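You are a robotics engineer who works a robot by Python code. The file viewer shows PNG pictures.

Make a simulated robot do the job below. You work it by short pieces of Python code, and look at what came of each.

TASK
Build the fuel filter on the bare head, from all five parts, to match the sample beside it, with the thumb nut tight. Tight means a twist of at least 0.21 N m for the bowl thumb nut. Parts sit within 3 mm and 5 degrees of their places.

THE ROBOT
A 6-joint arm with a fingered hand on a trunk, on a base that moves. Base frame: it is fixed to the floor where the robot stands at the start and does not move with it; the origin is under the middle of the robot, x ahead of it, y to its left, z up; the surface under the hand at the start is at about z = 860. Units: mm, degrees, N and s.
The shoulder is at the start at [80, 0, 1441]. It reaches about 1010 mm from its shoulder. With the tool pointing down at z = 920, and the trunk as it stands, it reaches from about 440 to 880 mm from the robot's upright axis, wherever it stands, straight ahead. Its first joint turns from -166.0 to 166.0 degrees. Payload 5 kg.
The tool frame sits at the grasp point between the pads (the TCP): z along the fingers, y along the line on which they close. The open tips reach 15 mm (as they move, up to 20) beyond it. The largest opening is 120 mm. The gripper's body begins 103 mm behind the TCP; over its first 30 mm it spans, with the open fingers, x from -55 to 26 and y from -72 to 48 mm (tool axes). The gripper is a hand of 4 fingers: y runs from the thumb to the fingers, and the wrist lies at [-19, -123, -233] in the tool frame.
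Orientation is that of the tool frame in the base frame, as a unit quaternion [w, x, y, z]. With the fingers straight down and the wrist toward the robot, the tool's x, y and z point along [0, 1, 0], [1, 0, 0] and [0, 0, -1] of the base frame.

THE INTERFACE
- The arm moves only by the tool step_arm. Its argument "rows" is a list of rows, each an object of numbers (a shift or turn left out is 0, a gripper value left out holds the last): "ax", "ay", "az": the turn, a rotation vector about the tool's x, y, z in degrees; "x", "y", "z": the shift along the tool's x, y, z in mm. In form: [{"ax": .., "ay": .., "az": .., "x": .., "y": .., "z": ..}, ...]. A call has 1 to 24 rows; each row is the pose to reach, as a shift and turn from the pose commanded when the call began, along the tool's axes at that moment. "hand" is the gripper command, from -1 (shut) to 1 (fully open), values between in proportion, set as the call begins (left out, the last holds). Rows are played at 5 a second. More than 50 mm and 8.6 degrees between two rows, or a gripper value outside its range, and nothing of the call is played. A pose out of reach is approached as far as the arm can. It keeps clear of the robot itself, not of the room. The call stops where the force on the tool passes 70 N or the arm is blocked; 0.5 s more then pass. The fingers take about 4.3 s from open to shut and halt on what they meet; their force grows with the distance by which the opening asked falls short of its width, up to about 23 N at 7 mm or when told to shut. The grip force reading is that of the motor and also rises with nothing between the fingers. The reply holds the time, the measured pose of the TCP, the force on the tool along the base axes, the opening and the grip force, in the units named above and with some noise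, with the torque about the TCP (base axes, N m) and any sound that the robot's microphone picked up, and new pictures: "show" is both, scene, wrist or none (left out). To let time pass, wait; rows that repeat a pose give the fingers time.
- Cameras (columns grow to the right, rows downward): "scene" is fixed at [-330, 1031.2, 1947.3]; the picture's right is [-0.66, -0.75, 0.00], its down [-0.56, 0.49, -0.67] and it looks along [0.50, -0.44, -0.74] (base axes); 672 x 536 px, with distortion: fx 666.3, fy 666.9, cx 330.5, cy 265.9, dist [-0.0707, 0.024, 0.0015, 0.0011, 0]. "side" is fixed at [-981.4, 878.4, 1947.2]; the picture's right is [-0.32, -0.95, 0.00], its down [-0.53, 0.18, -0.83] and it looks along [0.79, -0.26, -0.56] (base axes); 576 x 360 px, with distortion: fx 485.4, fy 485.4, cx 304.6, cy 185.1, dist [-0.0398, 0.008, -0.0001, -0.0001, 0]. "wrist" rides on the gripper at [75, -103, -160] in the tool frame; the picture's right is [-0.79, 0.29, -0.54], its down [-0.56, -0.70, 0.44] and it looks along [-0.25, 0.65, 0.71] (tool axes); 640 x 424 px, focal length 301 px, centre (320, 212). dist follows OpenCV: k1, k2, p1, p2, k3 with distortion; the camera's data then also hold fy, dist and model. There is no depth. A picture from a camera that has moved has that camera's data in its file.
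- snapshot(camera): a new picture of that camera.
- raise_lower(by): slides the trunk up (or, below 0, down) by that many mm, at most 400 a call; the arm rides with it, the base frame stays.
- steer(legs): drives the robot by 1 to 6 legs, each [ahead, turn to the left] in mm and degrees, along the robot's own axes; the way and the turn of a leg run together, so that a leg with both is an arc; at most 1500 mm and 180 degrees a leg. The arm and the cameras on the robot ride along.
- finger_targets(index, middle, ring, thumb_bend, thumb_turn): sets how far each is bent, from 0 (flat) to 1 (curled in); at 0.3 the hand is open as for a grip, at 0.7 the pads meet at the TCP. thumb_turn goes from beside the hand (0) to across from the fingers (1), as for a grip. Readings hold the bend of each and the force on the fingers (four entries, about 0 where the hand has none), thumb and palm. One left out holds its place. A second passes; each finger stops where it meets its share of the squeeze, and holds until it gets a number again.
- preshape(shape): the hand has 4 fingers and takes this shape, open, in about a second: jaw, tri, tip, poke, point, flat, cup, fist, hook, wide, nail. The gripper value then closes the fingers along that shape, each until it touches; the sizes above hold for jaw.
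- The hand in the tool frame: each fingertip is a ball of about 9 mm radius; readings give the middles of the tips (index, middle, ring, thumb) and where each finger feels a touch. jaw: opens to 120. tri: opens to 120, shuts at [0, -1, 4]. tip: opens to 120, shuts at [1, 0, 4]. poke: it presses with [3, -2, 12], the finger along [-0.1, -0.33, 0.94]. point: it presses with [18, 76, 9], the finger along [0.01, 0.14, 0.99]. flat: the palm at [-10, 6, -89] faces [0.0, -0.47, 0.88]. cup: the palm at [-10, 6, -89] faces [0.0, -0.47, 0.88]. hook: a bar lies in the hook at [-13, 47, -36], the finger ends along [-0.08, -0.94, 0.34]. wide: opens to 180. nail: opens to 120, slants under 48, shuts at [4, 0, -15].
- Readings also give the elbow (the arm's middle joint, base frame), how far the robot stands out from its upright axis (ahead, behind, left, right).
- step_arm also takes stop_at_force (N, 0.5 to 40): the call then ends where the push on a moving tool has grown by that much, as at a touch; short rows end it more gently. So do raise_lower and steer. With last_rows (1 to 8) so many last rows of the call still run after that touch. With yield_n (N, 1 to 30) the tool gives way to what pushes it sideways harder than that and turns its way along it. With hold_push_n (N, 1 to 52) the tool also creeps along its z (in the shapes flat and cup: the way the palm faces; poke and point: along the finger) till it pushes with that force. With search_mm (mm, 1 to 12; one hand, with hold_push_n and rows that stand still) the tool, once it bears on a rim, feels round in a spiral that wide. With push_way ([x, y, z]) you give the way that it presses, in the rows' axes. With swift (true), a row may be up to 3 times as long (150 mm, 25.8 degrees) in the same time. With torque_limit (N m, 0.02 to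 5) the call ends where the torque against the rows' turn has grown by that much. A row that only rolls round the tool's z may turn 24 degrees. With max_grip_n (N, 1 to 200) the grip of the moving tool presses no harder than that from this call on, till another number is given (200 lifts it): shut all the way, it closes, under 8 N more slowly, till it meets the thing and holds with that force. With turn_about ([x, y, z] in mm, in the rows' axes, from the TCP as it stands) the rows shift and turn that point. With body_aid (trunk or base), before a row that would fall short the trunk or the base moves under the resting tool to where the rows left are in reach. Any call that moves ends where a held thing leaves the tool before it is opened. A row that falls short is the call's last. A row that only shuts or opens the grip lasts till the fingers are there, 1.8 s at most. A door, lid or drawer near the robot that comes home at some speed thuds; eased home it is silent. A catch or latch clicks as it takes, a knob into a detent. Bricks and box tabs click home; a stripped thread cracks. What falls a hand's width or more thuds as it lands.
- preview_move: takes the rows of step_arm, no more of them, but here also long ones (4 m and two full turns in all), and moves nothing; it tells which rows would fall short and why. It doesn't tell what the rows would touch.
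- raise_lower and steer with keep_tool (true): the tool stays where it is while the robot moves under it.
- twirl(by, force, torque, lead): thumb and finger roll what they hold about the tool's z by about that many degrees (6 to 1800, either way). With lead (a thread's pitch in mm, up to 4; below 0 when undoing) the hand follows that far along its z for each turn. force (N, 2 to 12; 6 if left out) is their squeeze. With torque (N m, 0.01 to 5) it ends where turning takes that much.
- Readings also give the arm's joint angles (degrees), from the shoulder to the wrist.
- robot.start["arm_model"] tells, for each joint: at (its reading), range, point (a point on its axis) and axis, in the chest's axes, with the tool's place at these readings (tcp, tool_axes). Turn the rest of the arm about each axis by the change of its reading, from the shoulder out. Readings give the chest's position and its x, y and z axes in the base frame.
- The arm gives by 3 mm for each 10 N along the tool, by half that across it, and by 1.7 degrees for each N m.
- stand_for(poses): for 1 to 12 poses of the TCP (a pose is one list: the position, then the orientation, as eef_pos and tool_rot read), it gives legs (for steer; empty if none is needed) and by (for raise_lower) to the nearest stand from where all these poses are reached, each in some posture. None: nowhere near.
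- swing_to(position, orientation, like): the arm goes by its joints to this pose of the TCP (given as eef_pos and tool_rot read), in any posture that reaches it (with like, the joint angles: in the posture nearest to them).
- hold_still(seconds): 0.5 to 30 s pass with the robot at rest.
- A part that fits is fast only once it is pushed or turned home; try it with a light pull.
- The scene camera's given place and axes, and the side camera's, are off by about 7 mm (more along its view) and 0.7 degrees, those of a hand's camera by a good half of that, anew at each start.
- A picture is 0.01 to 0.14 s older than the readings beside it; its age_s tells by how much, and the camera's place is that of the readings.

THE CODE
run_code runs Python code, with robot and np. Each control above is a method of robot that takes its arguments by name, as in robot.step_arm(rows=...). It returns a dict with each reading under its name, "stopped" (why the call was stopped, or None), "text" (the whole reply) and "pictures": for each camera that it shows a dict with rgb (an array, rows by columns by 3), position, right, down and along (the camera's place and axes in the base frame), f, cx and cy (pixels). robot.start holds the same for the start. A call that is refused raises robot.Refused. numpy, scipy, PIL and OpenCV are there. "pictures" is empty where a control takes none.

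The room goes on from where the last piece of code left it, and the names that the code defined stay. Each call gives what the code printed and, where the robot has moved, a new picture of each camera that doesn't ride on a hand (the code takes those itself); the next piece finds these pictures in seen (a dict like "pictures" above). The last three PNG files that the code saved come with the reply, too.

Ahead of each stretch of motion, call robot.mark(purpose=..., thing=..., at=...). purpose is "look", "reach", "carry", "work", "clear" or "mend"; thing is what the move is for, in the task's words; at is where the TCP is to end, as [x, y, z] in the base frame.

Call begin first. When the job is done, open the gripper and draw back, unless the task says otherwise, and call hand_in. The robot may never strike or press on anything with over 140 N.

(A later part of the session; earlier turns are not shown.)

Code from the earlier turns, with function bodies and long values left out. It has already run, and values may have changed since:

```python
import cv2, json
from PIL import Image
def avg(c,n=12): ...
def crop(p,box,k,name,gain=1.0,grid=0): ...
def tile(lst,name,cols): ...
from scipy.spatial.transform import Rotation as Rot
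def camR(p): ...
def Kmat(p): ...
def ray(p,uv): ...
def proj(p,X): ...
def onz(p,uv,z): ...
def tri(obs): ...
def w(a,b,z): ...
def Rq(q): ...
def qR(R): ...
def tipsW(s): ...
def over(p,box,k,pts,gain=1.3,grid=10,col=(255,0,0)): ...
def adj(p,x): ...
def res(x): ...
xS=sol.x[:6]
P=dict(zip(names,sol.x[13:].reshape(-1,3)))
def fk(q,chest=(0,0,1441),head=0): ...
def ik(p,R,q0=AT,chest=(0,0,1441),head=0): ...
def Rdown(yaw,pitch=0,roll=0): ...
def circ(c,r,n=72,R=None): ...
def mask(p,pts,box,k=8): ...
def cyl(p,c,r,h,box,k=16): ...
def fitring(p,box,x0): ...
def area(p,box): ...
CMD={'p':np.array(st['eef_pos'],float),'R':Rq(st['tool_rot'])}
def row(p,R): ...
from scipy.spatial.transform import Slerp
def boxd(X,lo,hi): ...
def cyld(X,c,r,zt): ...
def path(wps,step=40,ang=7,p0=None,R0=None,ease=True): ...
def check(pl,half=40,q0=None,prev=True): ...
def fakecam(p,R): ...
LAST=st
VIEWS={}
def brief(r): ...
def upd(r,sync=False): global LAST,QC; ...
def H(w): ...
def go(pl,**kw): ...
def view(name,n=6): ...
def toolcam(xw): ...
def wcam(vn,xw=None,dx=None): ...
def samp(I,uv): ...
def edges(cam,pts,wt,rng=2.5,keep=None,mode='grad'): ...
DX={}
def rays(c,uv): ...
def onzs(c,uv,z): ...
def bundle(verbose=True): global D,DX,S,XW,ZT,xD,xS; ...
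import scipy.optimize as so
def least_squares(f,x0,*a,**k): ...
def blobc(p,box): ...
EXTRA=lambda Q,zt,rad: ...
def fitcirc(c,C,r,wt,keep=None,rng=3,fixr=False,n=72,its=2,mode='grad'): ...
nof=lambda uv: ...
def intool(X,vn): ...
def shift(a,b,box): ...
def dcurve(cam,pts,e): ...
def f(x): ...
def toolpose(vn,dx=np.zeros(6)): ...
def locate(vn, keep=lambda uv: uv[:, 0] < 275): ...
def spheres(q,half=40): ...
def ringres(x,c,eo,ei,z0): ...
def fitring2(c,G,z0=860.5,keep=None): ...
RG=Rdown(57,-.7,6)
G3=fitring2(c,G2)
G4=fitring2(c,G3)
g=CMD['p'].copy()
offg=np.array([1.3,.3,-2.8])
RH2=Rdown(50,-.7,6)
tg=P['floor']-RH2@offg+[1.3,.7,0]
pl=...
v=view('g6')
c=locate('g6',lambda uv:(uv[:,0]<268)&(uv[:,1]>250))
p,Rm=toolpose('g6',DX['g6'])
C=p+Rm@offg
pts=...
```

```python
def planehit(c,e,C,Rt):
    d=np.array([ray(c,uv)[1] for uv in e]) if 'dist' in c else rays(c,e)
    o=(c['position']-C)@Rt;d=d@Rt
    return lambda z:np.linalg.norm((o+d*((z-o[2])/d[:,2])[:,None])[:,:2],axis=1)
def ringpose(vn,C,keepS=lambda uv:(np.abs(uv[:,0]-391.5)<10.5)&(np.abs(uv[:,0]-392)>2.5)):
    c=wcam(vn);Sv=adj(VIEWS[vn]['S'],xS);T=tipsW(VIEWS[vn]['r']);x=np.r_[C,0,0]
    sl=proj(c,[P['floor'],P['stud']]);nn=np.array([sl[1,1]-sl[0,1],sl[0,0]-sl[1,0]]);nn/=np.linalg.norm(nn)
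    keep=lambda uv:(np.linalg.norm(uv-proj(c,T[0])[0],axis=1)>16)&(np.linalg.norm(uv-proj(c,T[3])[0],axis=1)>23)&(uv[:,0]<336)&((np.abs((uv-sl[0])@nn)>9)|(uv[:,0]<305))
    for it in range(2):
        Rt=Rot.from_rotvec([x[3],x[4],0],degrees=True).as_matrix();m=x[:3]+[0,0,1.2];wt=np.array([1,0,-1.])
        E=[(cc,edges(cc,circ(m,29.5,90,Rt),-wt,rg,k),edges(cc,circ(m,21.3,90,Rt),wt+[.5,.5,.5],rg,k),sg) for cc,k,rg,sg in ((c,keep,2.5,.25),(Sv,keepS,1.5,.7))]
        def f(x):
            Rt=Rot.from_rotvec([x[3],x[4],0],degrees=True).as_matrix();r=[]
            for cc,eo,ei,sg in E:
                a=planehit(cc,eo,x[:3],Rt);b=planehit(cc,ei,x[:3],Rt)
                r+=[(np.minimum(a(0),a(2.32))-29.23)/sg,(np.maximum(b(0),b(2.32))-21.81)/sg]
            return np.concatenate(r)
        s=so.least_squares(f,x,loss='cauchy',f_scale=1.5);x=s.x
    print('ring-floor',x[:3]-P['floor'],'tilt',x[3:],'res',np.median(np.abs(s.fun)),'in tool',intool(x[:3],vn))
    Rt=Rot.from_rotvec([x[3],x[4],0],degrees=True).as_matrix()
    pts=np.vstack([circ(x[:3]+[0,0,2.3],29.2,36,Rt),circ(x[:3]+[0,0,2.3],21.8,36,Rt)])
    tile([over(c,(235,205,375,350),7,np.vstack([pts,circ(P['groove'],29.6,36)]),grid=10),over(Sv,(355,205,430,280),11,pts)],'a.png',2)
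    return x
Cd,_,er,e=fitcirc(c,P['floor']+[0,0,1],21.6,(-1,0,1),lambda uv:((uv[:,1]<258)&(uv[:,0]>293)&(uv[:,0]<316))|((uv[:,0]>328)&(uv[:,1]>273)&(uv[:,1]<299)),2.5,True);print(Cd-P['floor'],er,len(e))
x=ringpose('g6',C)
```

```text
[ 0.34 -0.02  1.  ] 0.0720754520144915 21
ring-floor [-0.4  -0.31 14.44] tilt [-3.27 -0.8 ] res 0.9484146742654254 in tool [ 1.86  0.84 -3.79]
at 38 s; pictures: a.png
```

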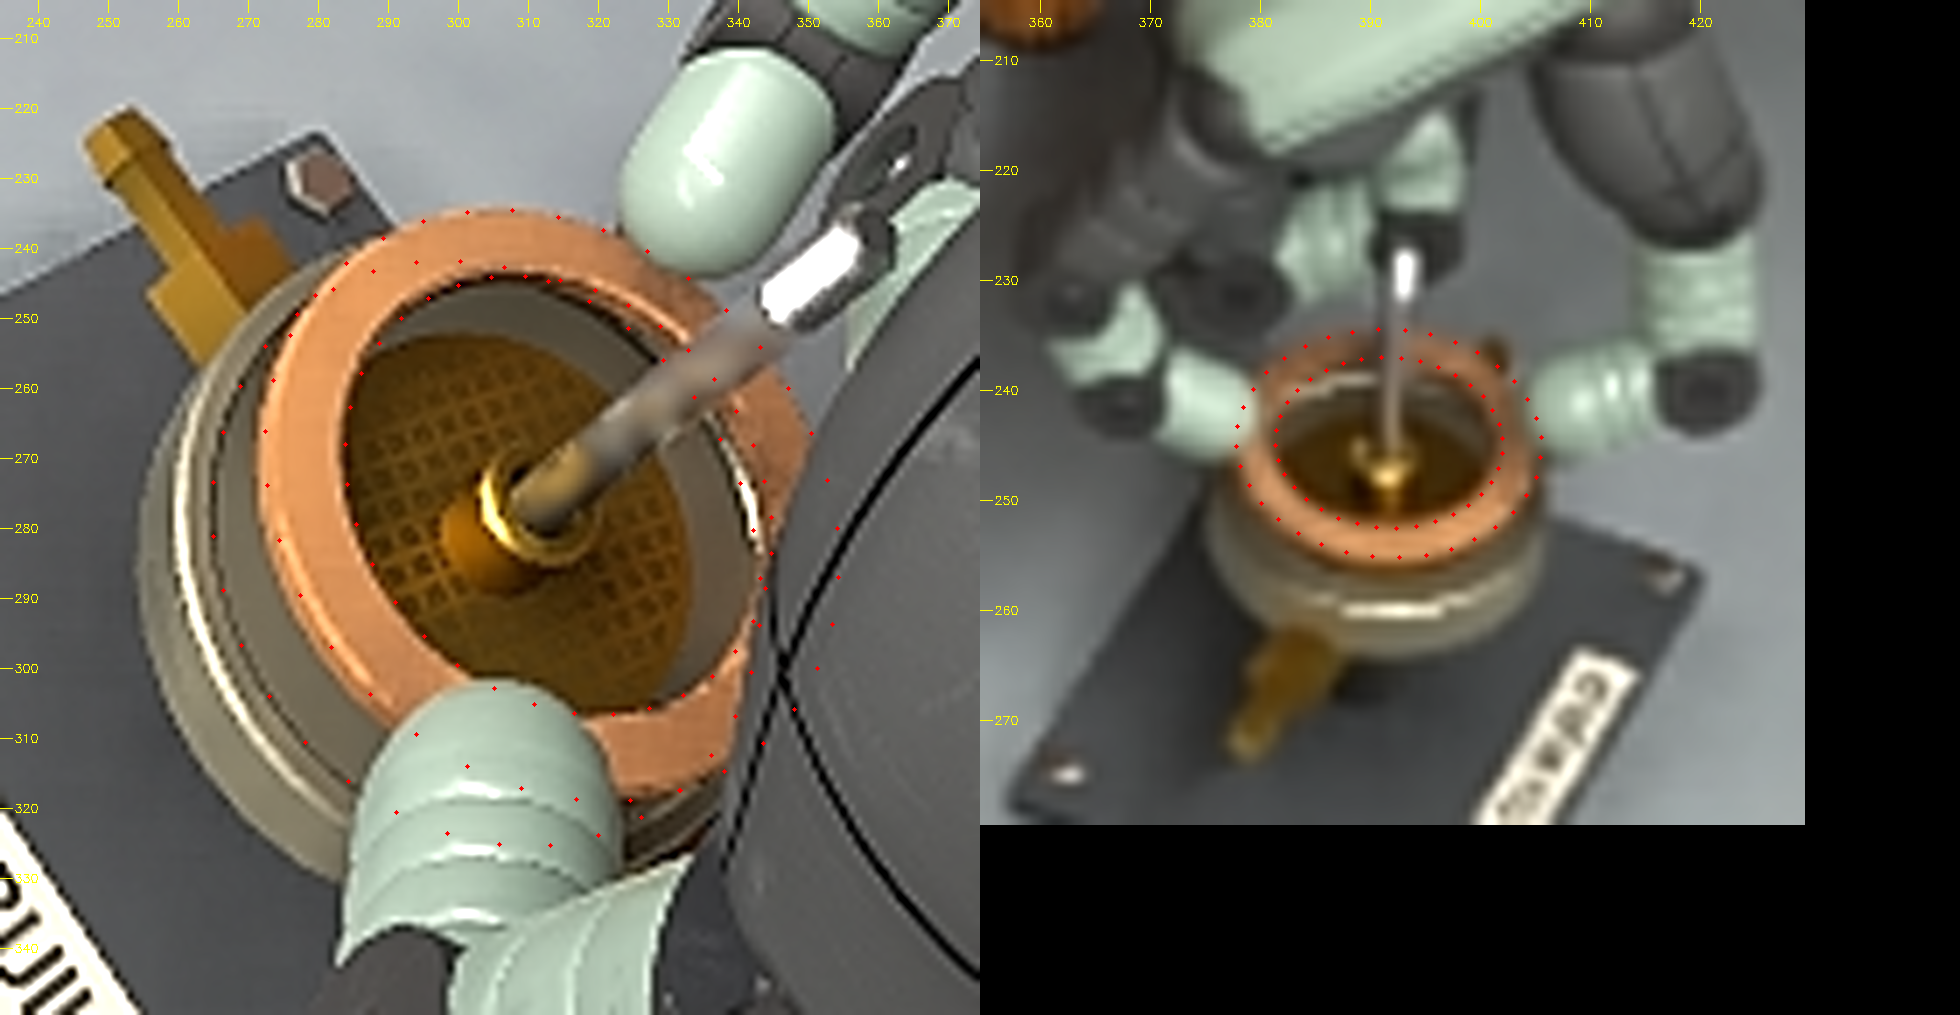

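```python
RH3=Rot.from_rotvec([2.3,.5,0],degrees=True).as_matrix()@RH2;g=CMD['p']+[.5,.5,0]
mid=Slerp([0,1],Rot.from_matrix([RH2,RH3]))(.5).as_matrix()
r=go([(g+[0,0,-3],mid)]+[(g+[0,0,-z],RH3) for z in (6,8.5,10.5,12,13,14,15,16)],stop_at_force=2)
if r['stopped']: CMD['p'][2]=r['eef_pos'][2]
v=view('g7');DX['g7']=DX['g6'].copy();c=wcam('g7')
def locscrews(vn,ref='g6',ks=('scr1','scr2','scr3')):
    # match the base plate, warped from a located view, to get this view's shift
    for it in range(2):
        c=wcam(vn);cr=wcam(ref);obs=[]
        for k in ks:
            gx,gy=np.meshgrid(np.arange(-11,11.01,.5),np.arange(-11,11.01,.5));X=P[k]+np.c_[gx.ravel(),gy.ravel(),0*gx.ravel()-1]
            ua,ub=proj(cr,X),proj(c,X)
            if min(ua.min(),ub.min())<1 or max(ua[:,1].max(),ub[:,1].max())>422: continue
            A=samp(cr['f32'],ua).mean(1).reshape(gx.shape).astype(np.float32);B=samp(c['f32'],ub).mean(1).reshape(gx.shape).astype(np.float32)
            try: cc_,M=cv2.findTransformECC(A,B,np.eye(2,3,dtype=np.float32),cv2.MOTION_TRANSLATION,(3,100,1e-6),None,3)
            except cv2.error: continue
            if it==1: print(k,round(cc_,3),M[:,2]*.5,end='; ')
            if cc_>.9: obs.append(M[:,2]*.5)
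        DX[vn][3:5]-=np.mean(obs,0)/1.5
    print('tool-cmd',toolpose(vn,DX[vn])[0]-CMD['p']);return wcam(vn)
c=locscrews('g7');p,Rm=toolpose('g7',DX['g7'])
x=ringpose('g7',p+Rm@[1.86,.84,-3.79])
```

```text
meas-cmd [ 0.18 -1.89  5.95] [-0.23  0.1  -0.37]
{'stopped': "stopped in row 6: the force on the tool changed by as much as was asked; the commanded pose now lies on the row's line, as far along as the tool got", 'time_s': 39.9, 'eef_pos': [329.0, 297.8, 919.1], 'force': [0.0, -0.5, 0.3], 'torque': [-0.04, 0.02, 0.03], 'grip_width': 50.5, 'gripper_force': 5.8, 'finger forces': [4.5, 0.0, 0.1, 0.0, 5.0, 0.1], 'fingertips': [[1.6, 33.5, -11.7], [-12.0, -3.7, -69.4], [-33.0, -4.8, -77.1], [3.1, -34.1, -15.1]], 'joint angles': [-39.3, -14.2, 0.0, 128.9, 13.0, -77.2, -6.4], 'chest position': [0.6, 0.3, 1440.3]}
EXTRA {'touch': [[-1.9, 28.9, -4.8], None, None, [-1.4, -28.2, -4.8]], "joints allow a turn about the tool's z of": [80.0, -80.0], 'stopped in row 6': "the force on the tool changed by as much as was asked; the commanded pose now lies on the row's line, as far along as the tool got"}
scr1 0.941 [0.14 0.07]; scr2 0.972 [-0.13 -0.05]; tool-cmd [-2.09 -1.96  0.46]
ring-floor [0.53 0.65 4.64] tilt [ 0.28 -1.55] res 0.9340472263432329 in tool [ 1.82  2.   -3.88]
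at 40 s; pictures: scene, side, a.png
```

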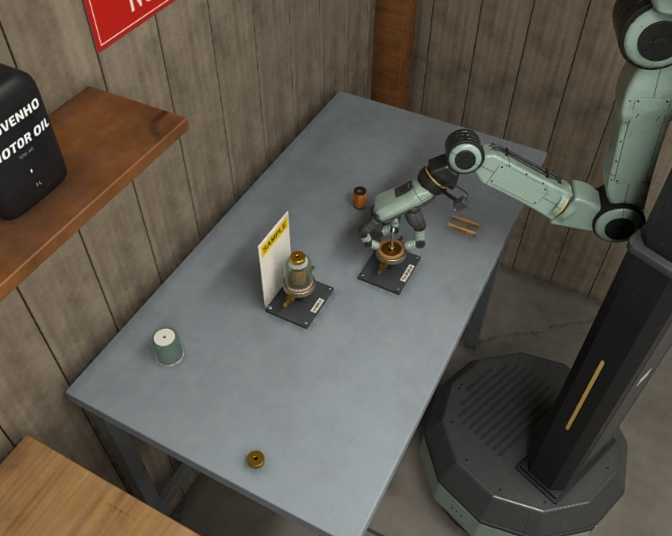

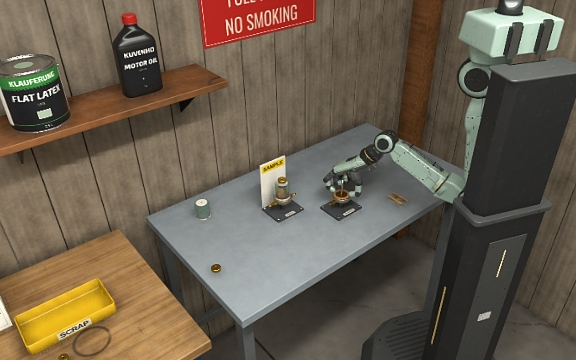

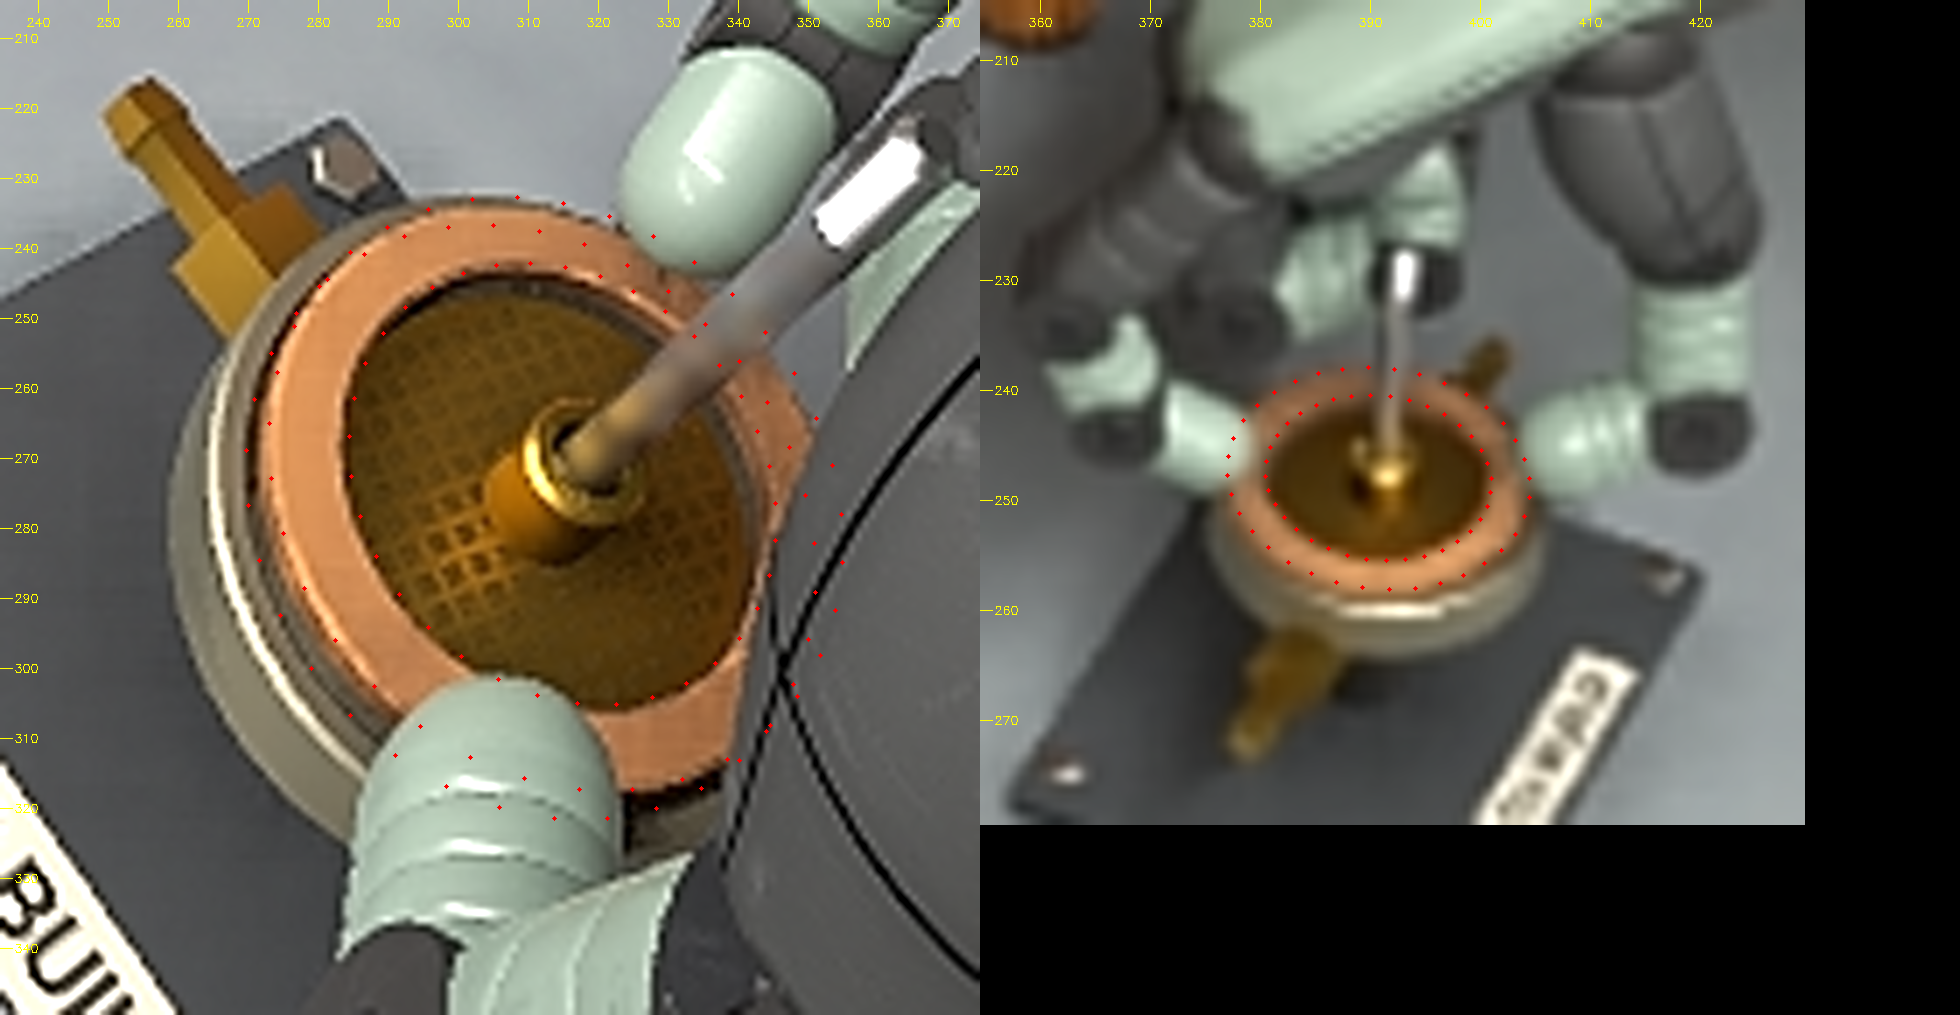

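```python
g=CMD['p'].copy()
robot.mark(purpose='clear',thing='ring gasket',at=[g[0],g[1],1000])
r=go([(g+[0,0,z],RH3) for z in (.5,2.5,5,8,12)],hand=H(57),max_grip_n=200)
v=view('g8');DX['g8']=DX['g6'].copy();c=locscrews('g8')
pts=np.vstack([circ(P['floor']+[0,0,2.5],29.2,36),circ(P['floor']+[0,0,2.5],21.8,36)])
tile([crop(c,(240,220,360,345),8,None,1.3,10),over(adj(v['S'],xS),(355,205,430,280),11,pts)],'a.png',2)
tile([over(c,(240,220,360,345),8,pts)],'b.png',1)
```

```text
meas-cmd [ 1.28 -0.69 -0.9 ] [-0.1   0.02  0.24]
{'stopped': None, 'time_s': 42.2, 'eef_pos': [330.1, 299.0, 930.2], 'force': [-0.4, -1.2, -0.6], 'torque': [0.0, -0.02, -0.01], 'grip_width': 57.0, 'gripper_force': 0.0, 'finger forces': [0.1, 0.1, 0.0, 0.1, 0.0, 0.1], 'fingertips': [[0.6, 37.0, -7.0], [-12.2, -4.1, -61.4], [-33.1, -8.1, -69.4], [0.9, -39.5, -8.7]], 'joint angles': [-39.0, -13.7, 0.0, 130.3, 13.4, -79.1, -6.7], 'chest position': [0.8, 0.4, 1440.3]}
EXTRA {"joints allow a turn about the tool's z of": [70.0, -80.0]}
scr1 0.922 [0.03 0.09]; scr2 0.983 [-0.07 -0.08]; tool-cmd [-1.54 -1.85 -0.9 ]
at 42 s; pictures: scene, side, a.png, b.png
```

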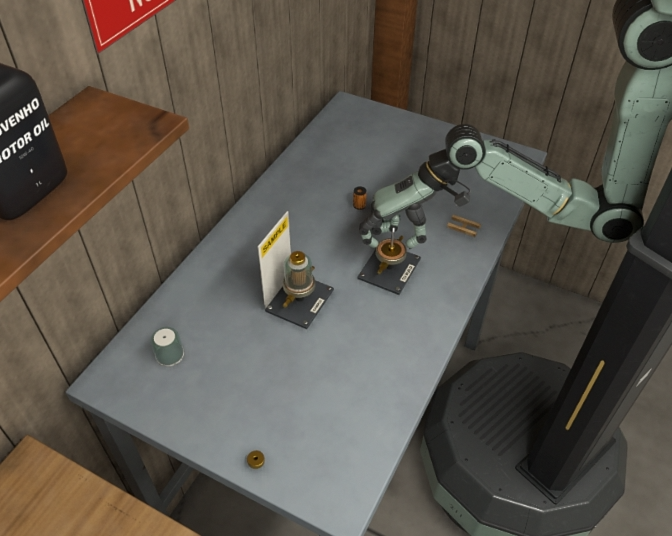

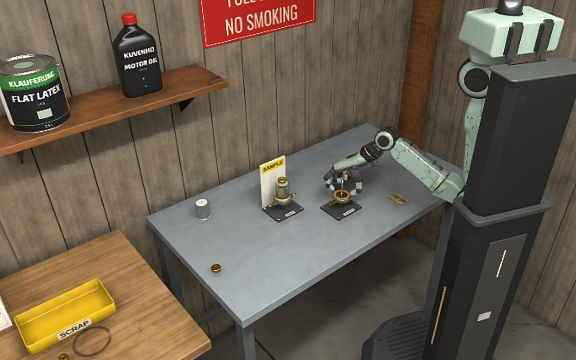

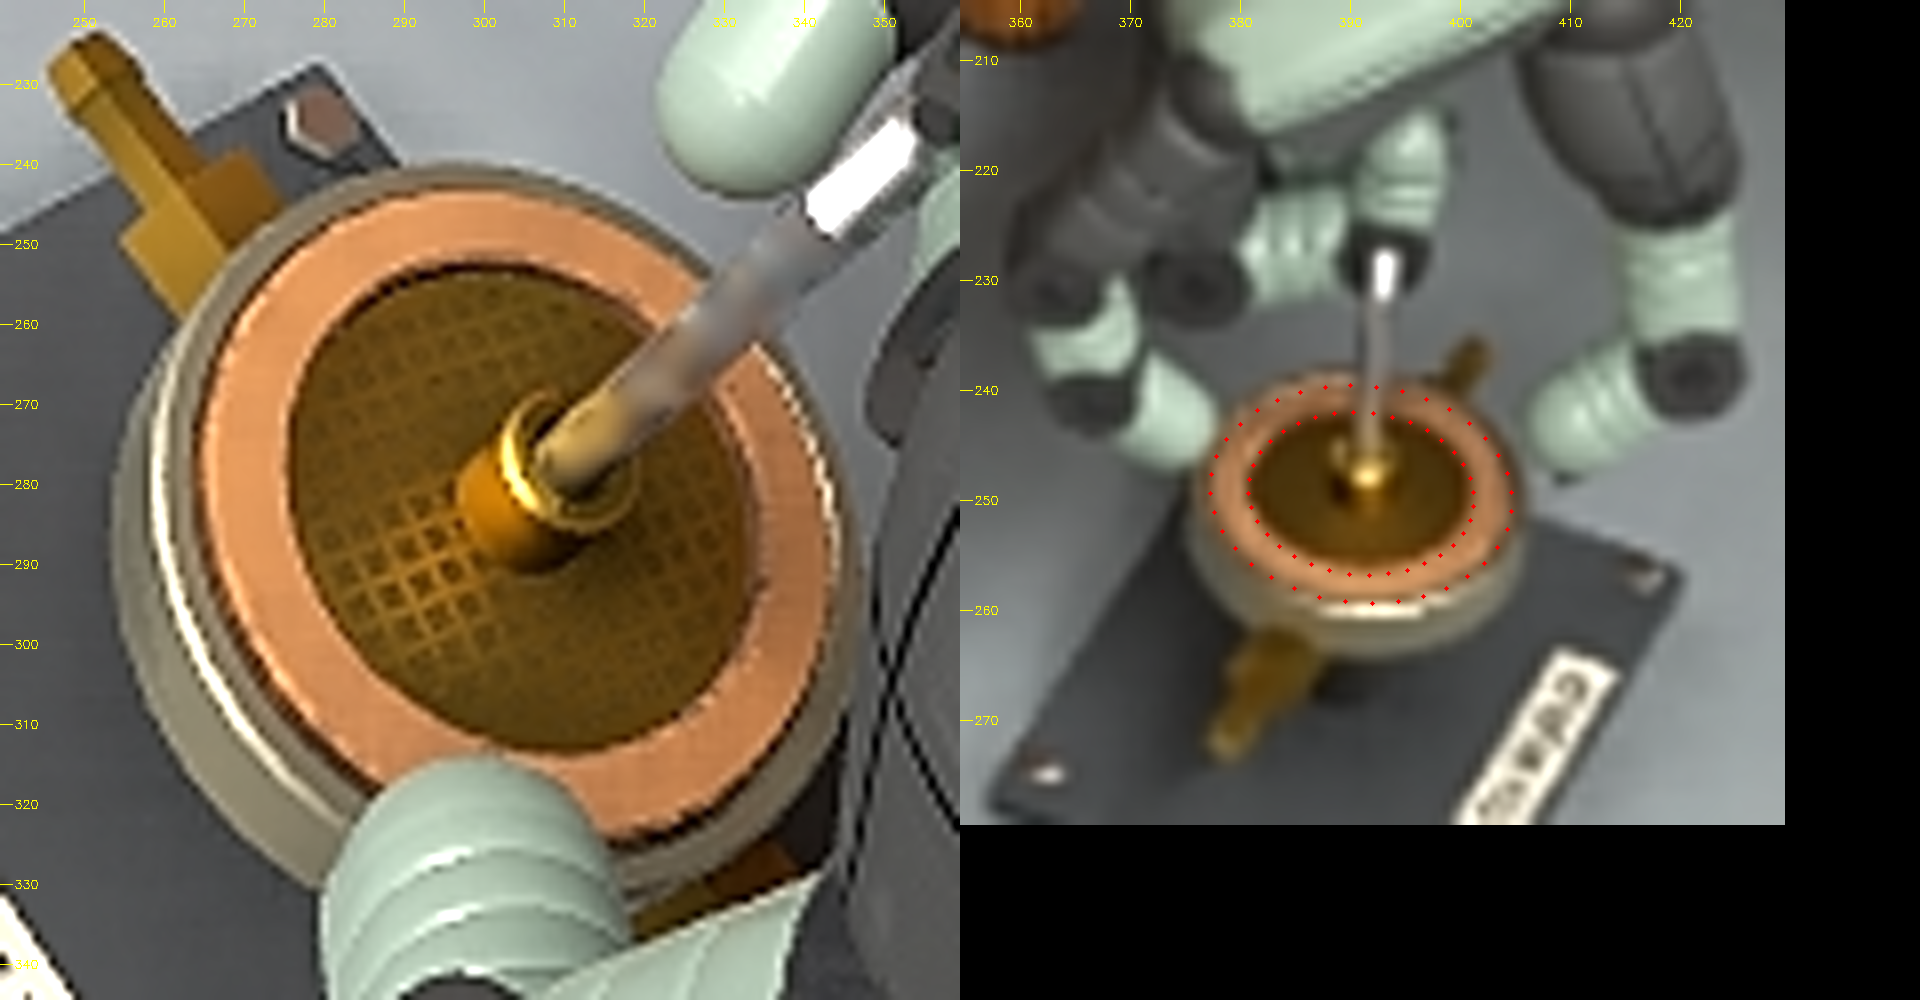

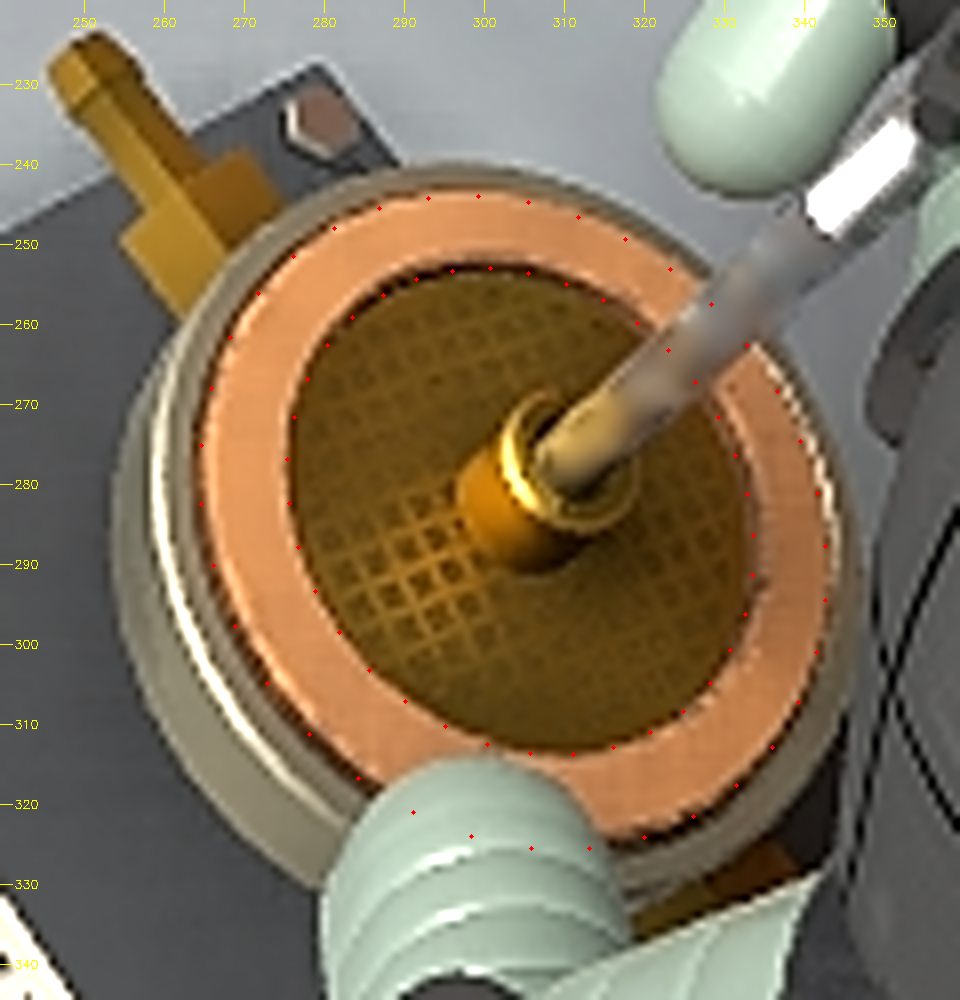

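```python
keep=lambda uv:~((uv[:,1]>305)&(uv[:,0]<320))&~((uv[:,0]>318)&(uv[:,1]<270))
eo=edges(c,circ(P['floor']+[0,0,3.5],29,90),(-1,-.3,0),2,keep);ei=edges(c,circ(P['floor']+[0,0,3.5],22,90),(1,.3,0),2,lambda uv:keep(uv)&(uv[:,0]<322))
def f(x):
    Rt=Rot.from_rotvec([x[3],x[4],0],degrees=True).as_matrix();return np.r_[planehit(c,eo,x[:3],Rt)(0)-x[5],planehit(c,ei,x[:3],Rt)(0)-x[6],(x[:2]-P['floor'][:2])*.3]
s=so.least_squares(f,np.r_[P['floor']+[0,0,3.5],0,0,29,22],loss='cauchy',f_scale=.3);print(s.x-np.r_[P['floor'],0,0,0,0],np.std(s.fun))
L=[]
for vn in ('v8','v9','g6','g8'):
    cc=wcam(vn);uv=proj(cc,P['samplenut']-[0,0,40])[0].astype(int);print(uv)
    L.append(crop(cc,(uv[0]-50,max(0,uv[1]-50),uv[0]+50,uv[1]+55),7,None,1.5,10))
tile(L,'a.png',2)
L=[]
for vn in ('v1','v6','v8'):
    cc=wcam(vn);uv=proj(cc,P['eltop'])[0].astype(int);print(uv)
    L.append(over(cc,(uv[0]-35,uv[1]-25,uv[0]+15,min(424,uv[1]+25)),11,np.vstack([circ(P['eltop'],15,24),circ(P['eltop'],6.5,16)]),1.8,10))
tile(L,'b.png',3)
```

```text
[-0.31  0.08  3.91 -0.65 -0.37 28.92 22.07] 0.34487378046594896
[290  81]
[318  36]
[308  57]
[304  64]
[388 365]
[430 349]
[444 348]
at 42 s; pictures: a.png, b.png
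```

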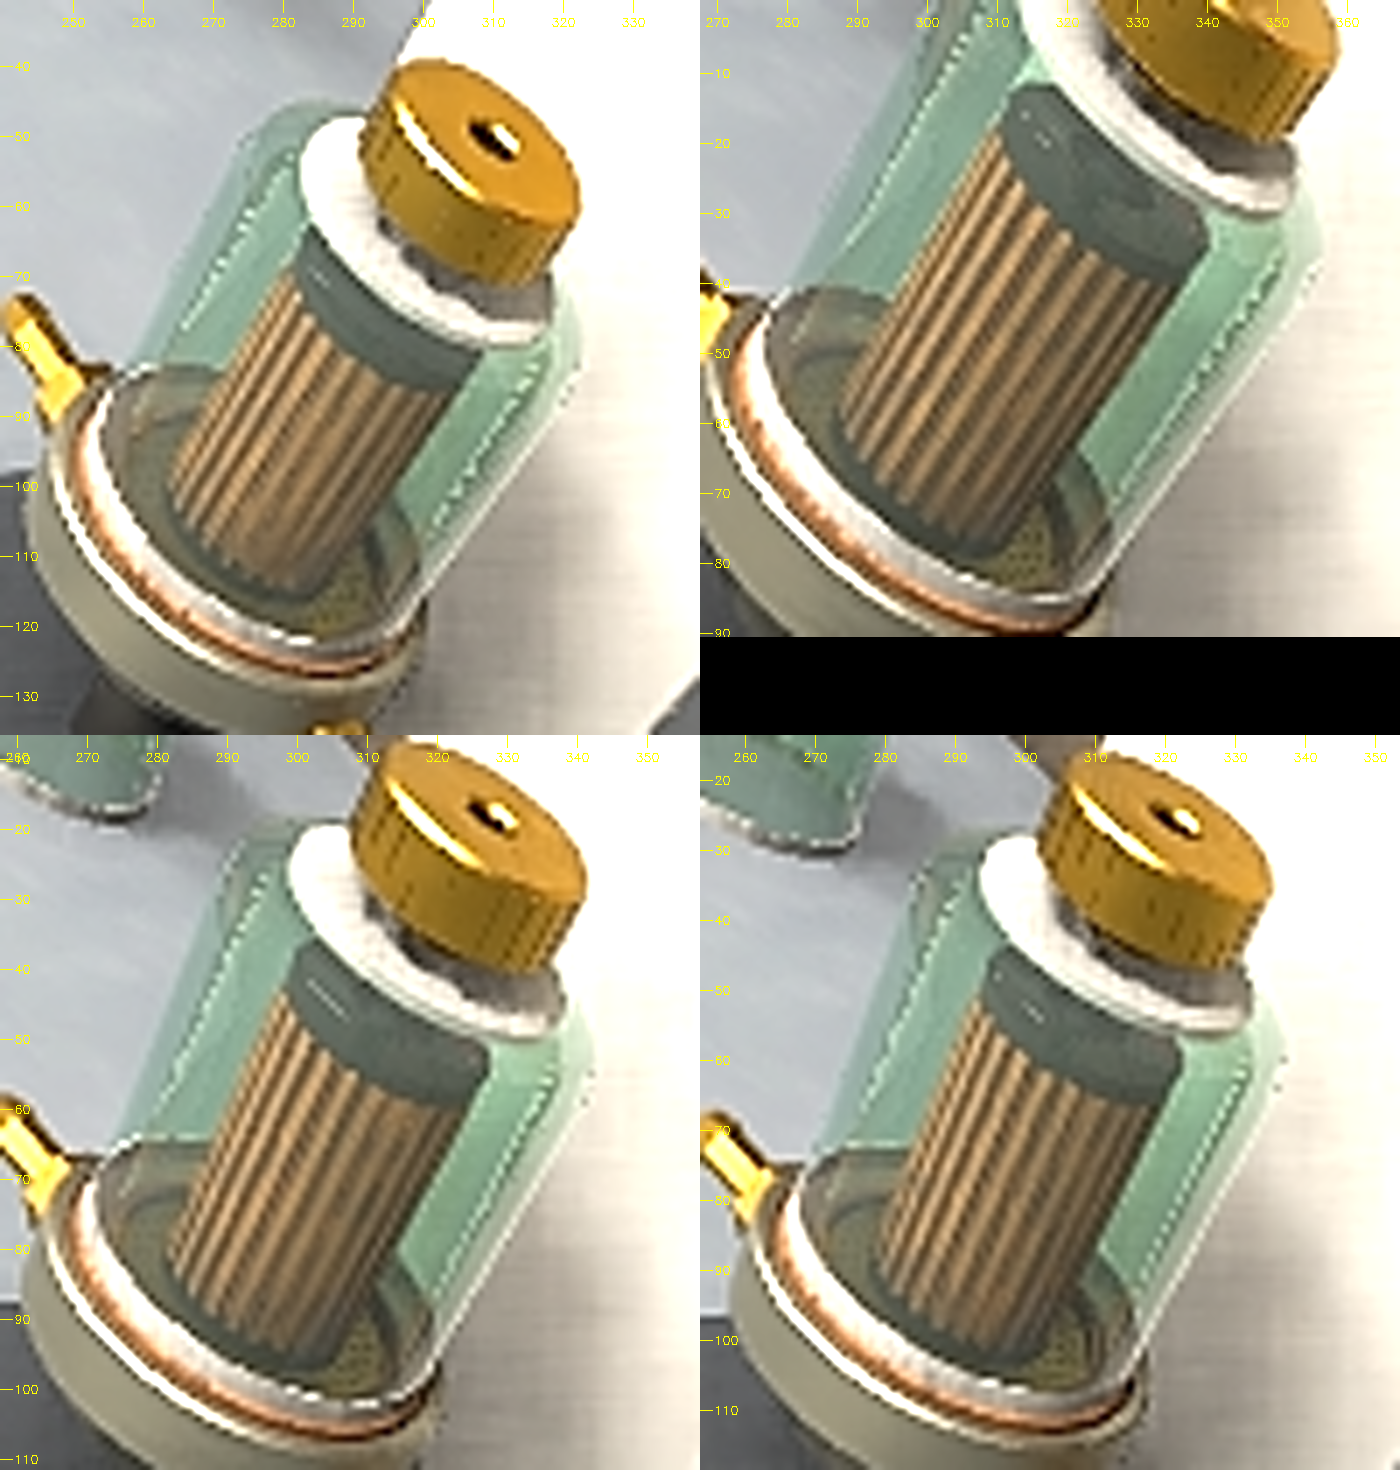

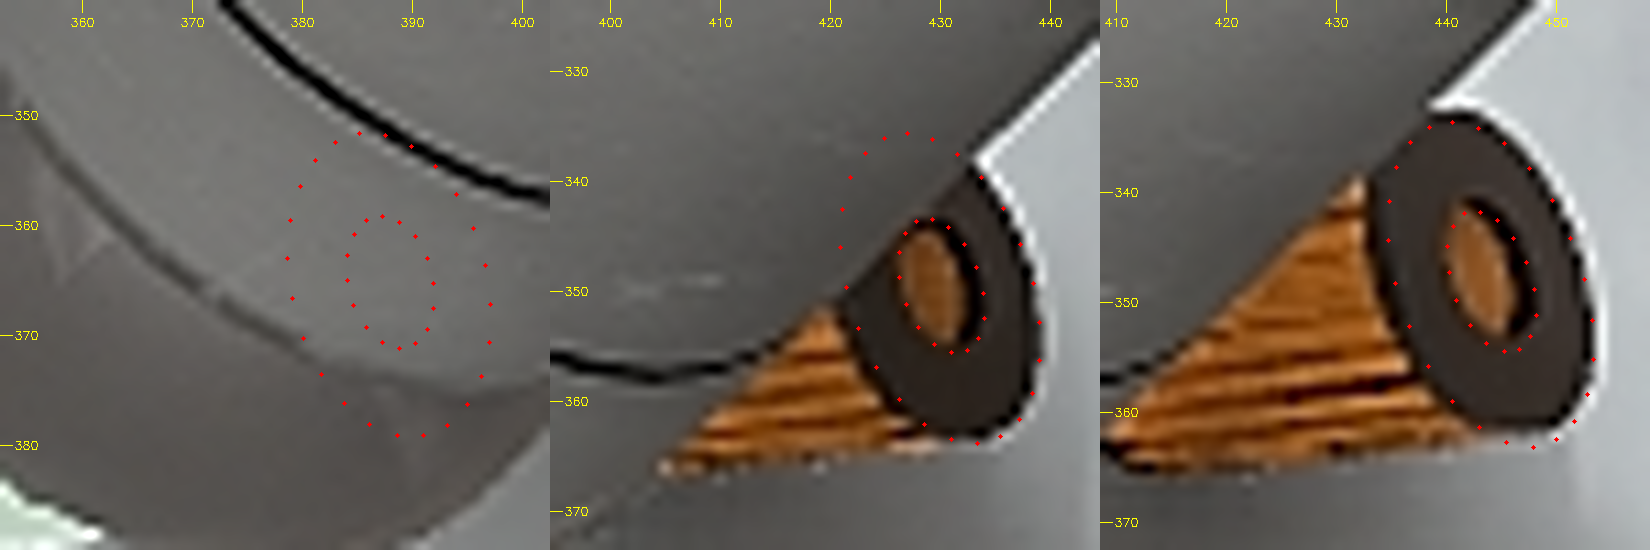

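```python
E=np.array([524.5,210.3,905.]);RE=Rdown(42);g=CMD['p'].copy()
tg=E-RE@np.array([3.5,0,0]);tg[2]=908
robot.mark(purpose='reach',thing='filter element',at=[tg[0],tg[1],882])
pl=path([((g[0],g[1],965),RH3),((g[0]+2,g[1]-1,1000),Rdown(50,0,6)),((g[0]+40,g[1]-18,1018),Rdown(49,0,4)),((470,238,990),Rdown(44,0,1)),(tg+[-3,1,28],RE),(tg,RE)]);check(pl[3:],half=35)
r=go(pl,hand=H(44))
v=view('e1');c=wcam('e1');pts=np.vstack([tipsW(LAST),circ(E,15,24),circ(E,6.5,16),circ(E-[0,0,44.5],15,24)])
tile([over(c,(245,205,365,350),6,pts,grid=10),over(adj(v['S'],xS),(325,155,400,220),11,pts[:28])],'a.png',2)
cc=wcam('v9');a=cc['f32'][5:45,305:345];a=np.clip((a-a[20:26,10:20].mean((0,1)))*8+128,0,255).astype(np.uint8);Image.fromarray(a).resize((600,600),Image.BICUBIC).save('b.png')
```

```text
rows 8 ikerr 0.0 qmin [ -33.65   -1.66    0.    111.62   11.89 -100.05  -23.2 ] qmax [-16.63   3.98   0.   137.42  15.09 -80.5   -7.64]
{'stud': (53, 'hand', [379.0, 277.0, 1018.0]), 'element': (9, 'hand', [527.0, 208.0, 908.0])}
every row is in reach
meas-cmd [ 1.56 -1.9  -1.1 ] [-0.1   0.05  0.35]
{'stopped': None, 'time_s': 44.9, 'eef_pos': [528.4, 205.8, 906.9], 'force': [0.1, -0.6, 0.6], 'torque': [0.05, -0.01, -0.03], 'grip_width': 43.2, 'gripper_force': 0.0, 'finger forces': [0.1, 0.0, 0.0, 0.1, 0.0, 0.1], 'fingertips': [[3.3, 31.2, -14.9], [-11.3, -3.9, -56.1], [-33.8, -7.9, -66.3], [2.2, -32.2, -15.9]], 'joint angles': [-16.4, 3.0, 0.0, 111.3, 15.3, -80.5, -23.8], 'chest position': [0.9, 0.1, 1440.4]}
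EXTRA {"joints allow a turn about the tool's z of": [110.0, -80.0]}
at 45 s; pictures: scene, side, a.png, b.png
```

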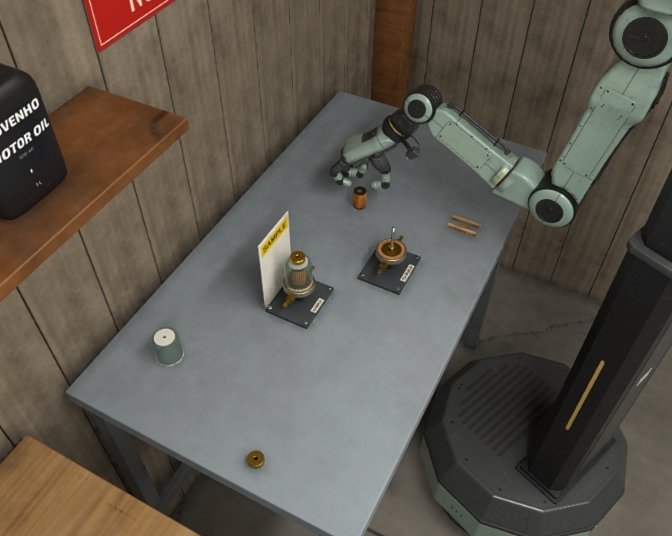

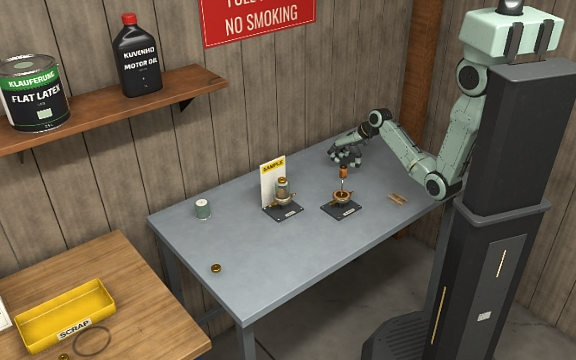

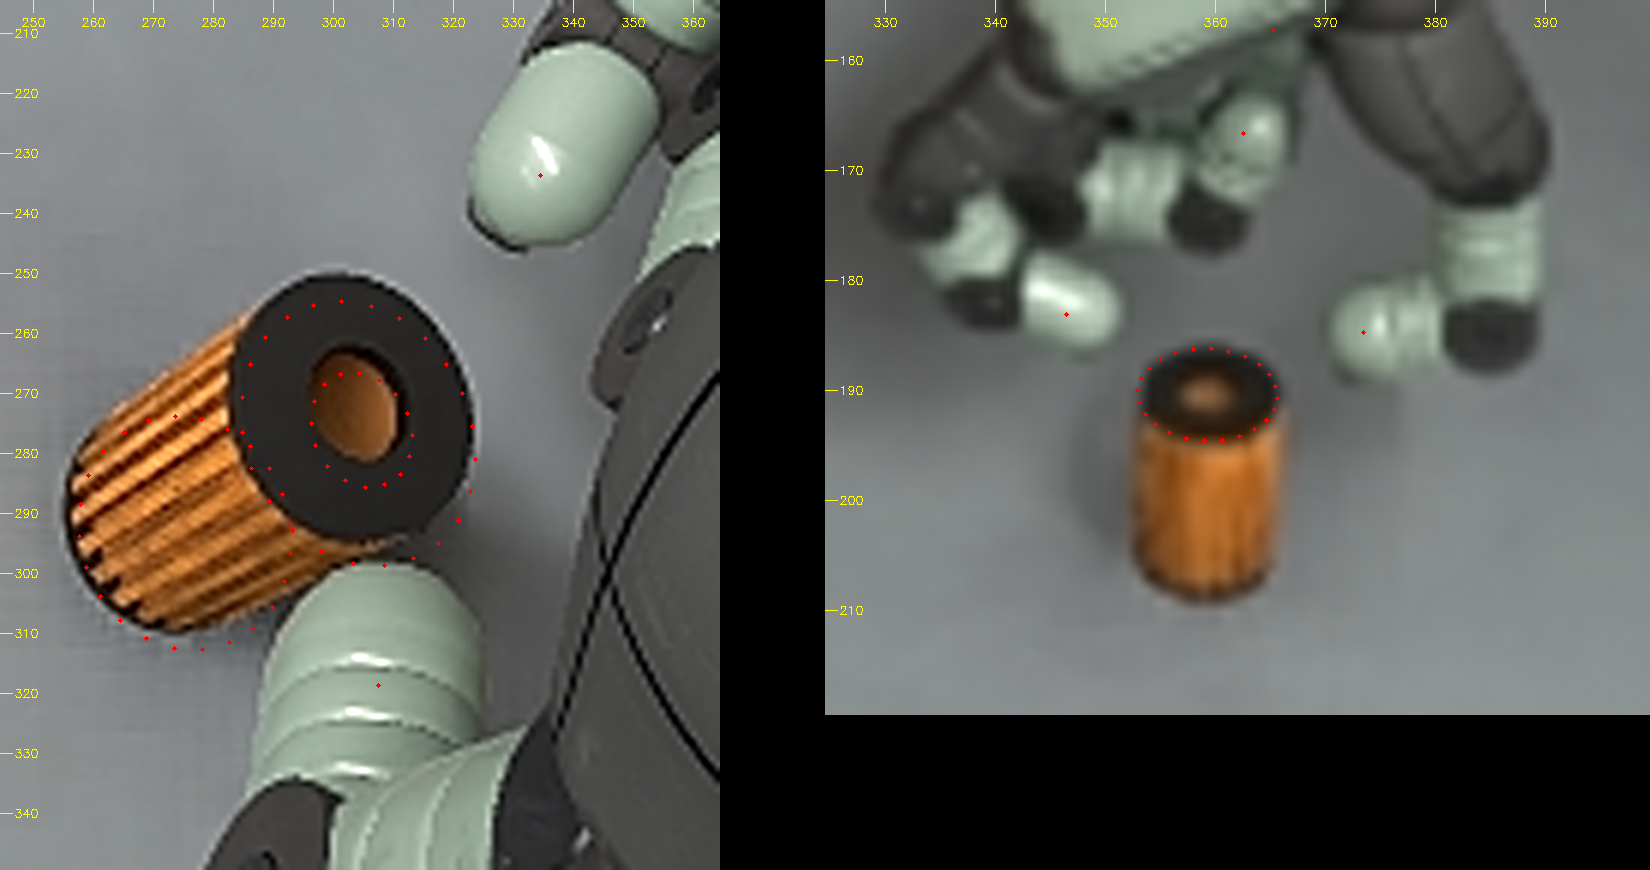

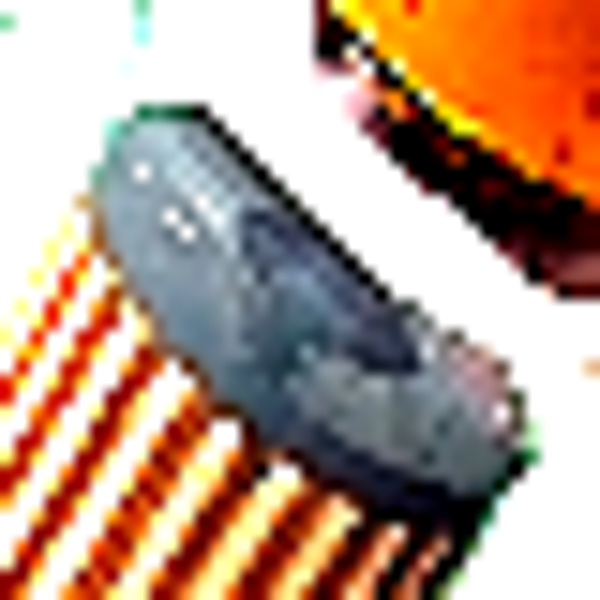

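```python
v=view('e1');c=wcam('e1')
Eb,rb,er,eb=fitcirc(c,onz(c,(274,290.5),860.3),15,(0,0,1),lambda uv:(uv[:,0]-274)*-.8+(uv[:,1]-290.5)*.6>3,3,True);print(Eb,er)
Et,rt,er,et=fitcirc(c,onz(c,(303.8,272),905),15,(1,1,1),lambda uv:(uv[:,0]-303.8)*.8+(uv[:,1]-272)*-.6>-1,3);print(Et,rt,er)
s=so.least_squares(lambda x:np.r_[np.linalg.norm(onzs(c,eb,860.3)[:,:2]-x[:2],axis=1)-x[3],np.linalg.norm(onzs(c,et,x[2])[:,:2]-x[:2],axis=1)-x[3]],np.r_[Et,15]);print(s.x,np.std(s.fun))
E=s.x[:3].copy();EH=E[2]-860.3;ER=s.x[3];d=intool(E,'e1');print(d)
g=CMD['p']+RE@(d-[3.3,-.3,-24]);print(g)
assert np.linalg.norm(g[:2]-CMD['p'][:2])<6
p0=CMD['p'].copy()
r=go([(p0+(g-p0)*np.array([a,a,b]),RE) for a,b in ((.6,.25),(1,.6),(1,.88),(1,1))],hand=H(39))
v=view('e2');c=wcam('e2')
Eb2,rb,er,eb=fitcirc(c,[E[0],E[1],860.3],ER,(0,0,1),lambda uv:(uv-uv.mean(0))@[-.8,.6]>3,3,True);print(Eb2,er,intool(Eb2,'e2'))
pts=np.vstack([tipsW(LAST),circ(Eb2+[0,0,EH],ER,24),circ(Eb2+[0,0,EH],6.5,16),circ(Eb2,ER,24)])
tile([over(c,(245,205,375,350),6,pts,grid=10),over(adj(v['S'],xS),(325,155,400,220),11,pts[:28])],'a.png',2)
```

```text
[523.42 212.79 860.3 ] 0.07678536260853353
[525.62 213.21 905.  ] 15.198939307822442 0.07874789482141153
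[523.24 212.79 908.44  14.86] 0.1466039540546083
[ 7.78  0.64 -1.24]
[524.54 211.66 885.24]
meas-cmd [-0.44 -1.16 -0.94] [-0.1   0.05  0.35]
{'stopped': None, 'time_s': 45.9, 'eef_pos': [524.1, 210.5, 884.3], 'force': [-0.4, -0.6, -0.1], 'torque': [-0.01, 0.01, 0.02], 'grip_width': 38.0, 'gripper_force': 0.1, 'finger forces': [0.1, 0.0, 0.0, 0.0, 0.0, 0.1], 'fingertips': [[3.0, 28.2, -15.9], [-11.3, -3.9, -56.1], [-33.8, -7.9, -66.3], [3.1, -29.2, -17.0]], 'joint angles': [-17.3, 1.9, 0.0, 108.6, 15.0, -76.7, -24.0], 'chest position': [0.7, 0.3, 1440.4]}
EXTRA {"joints allow a turn about the tool's z of": [110.0, -90.0]}
[521.97 210.87 860.3 ] 0.10369319464106397 [ 2.28 -1.26 24.51]
at 46 s; pictures: scene, side, a.png
```

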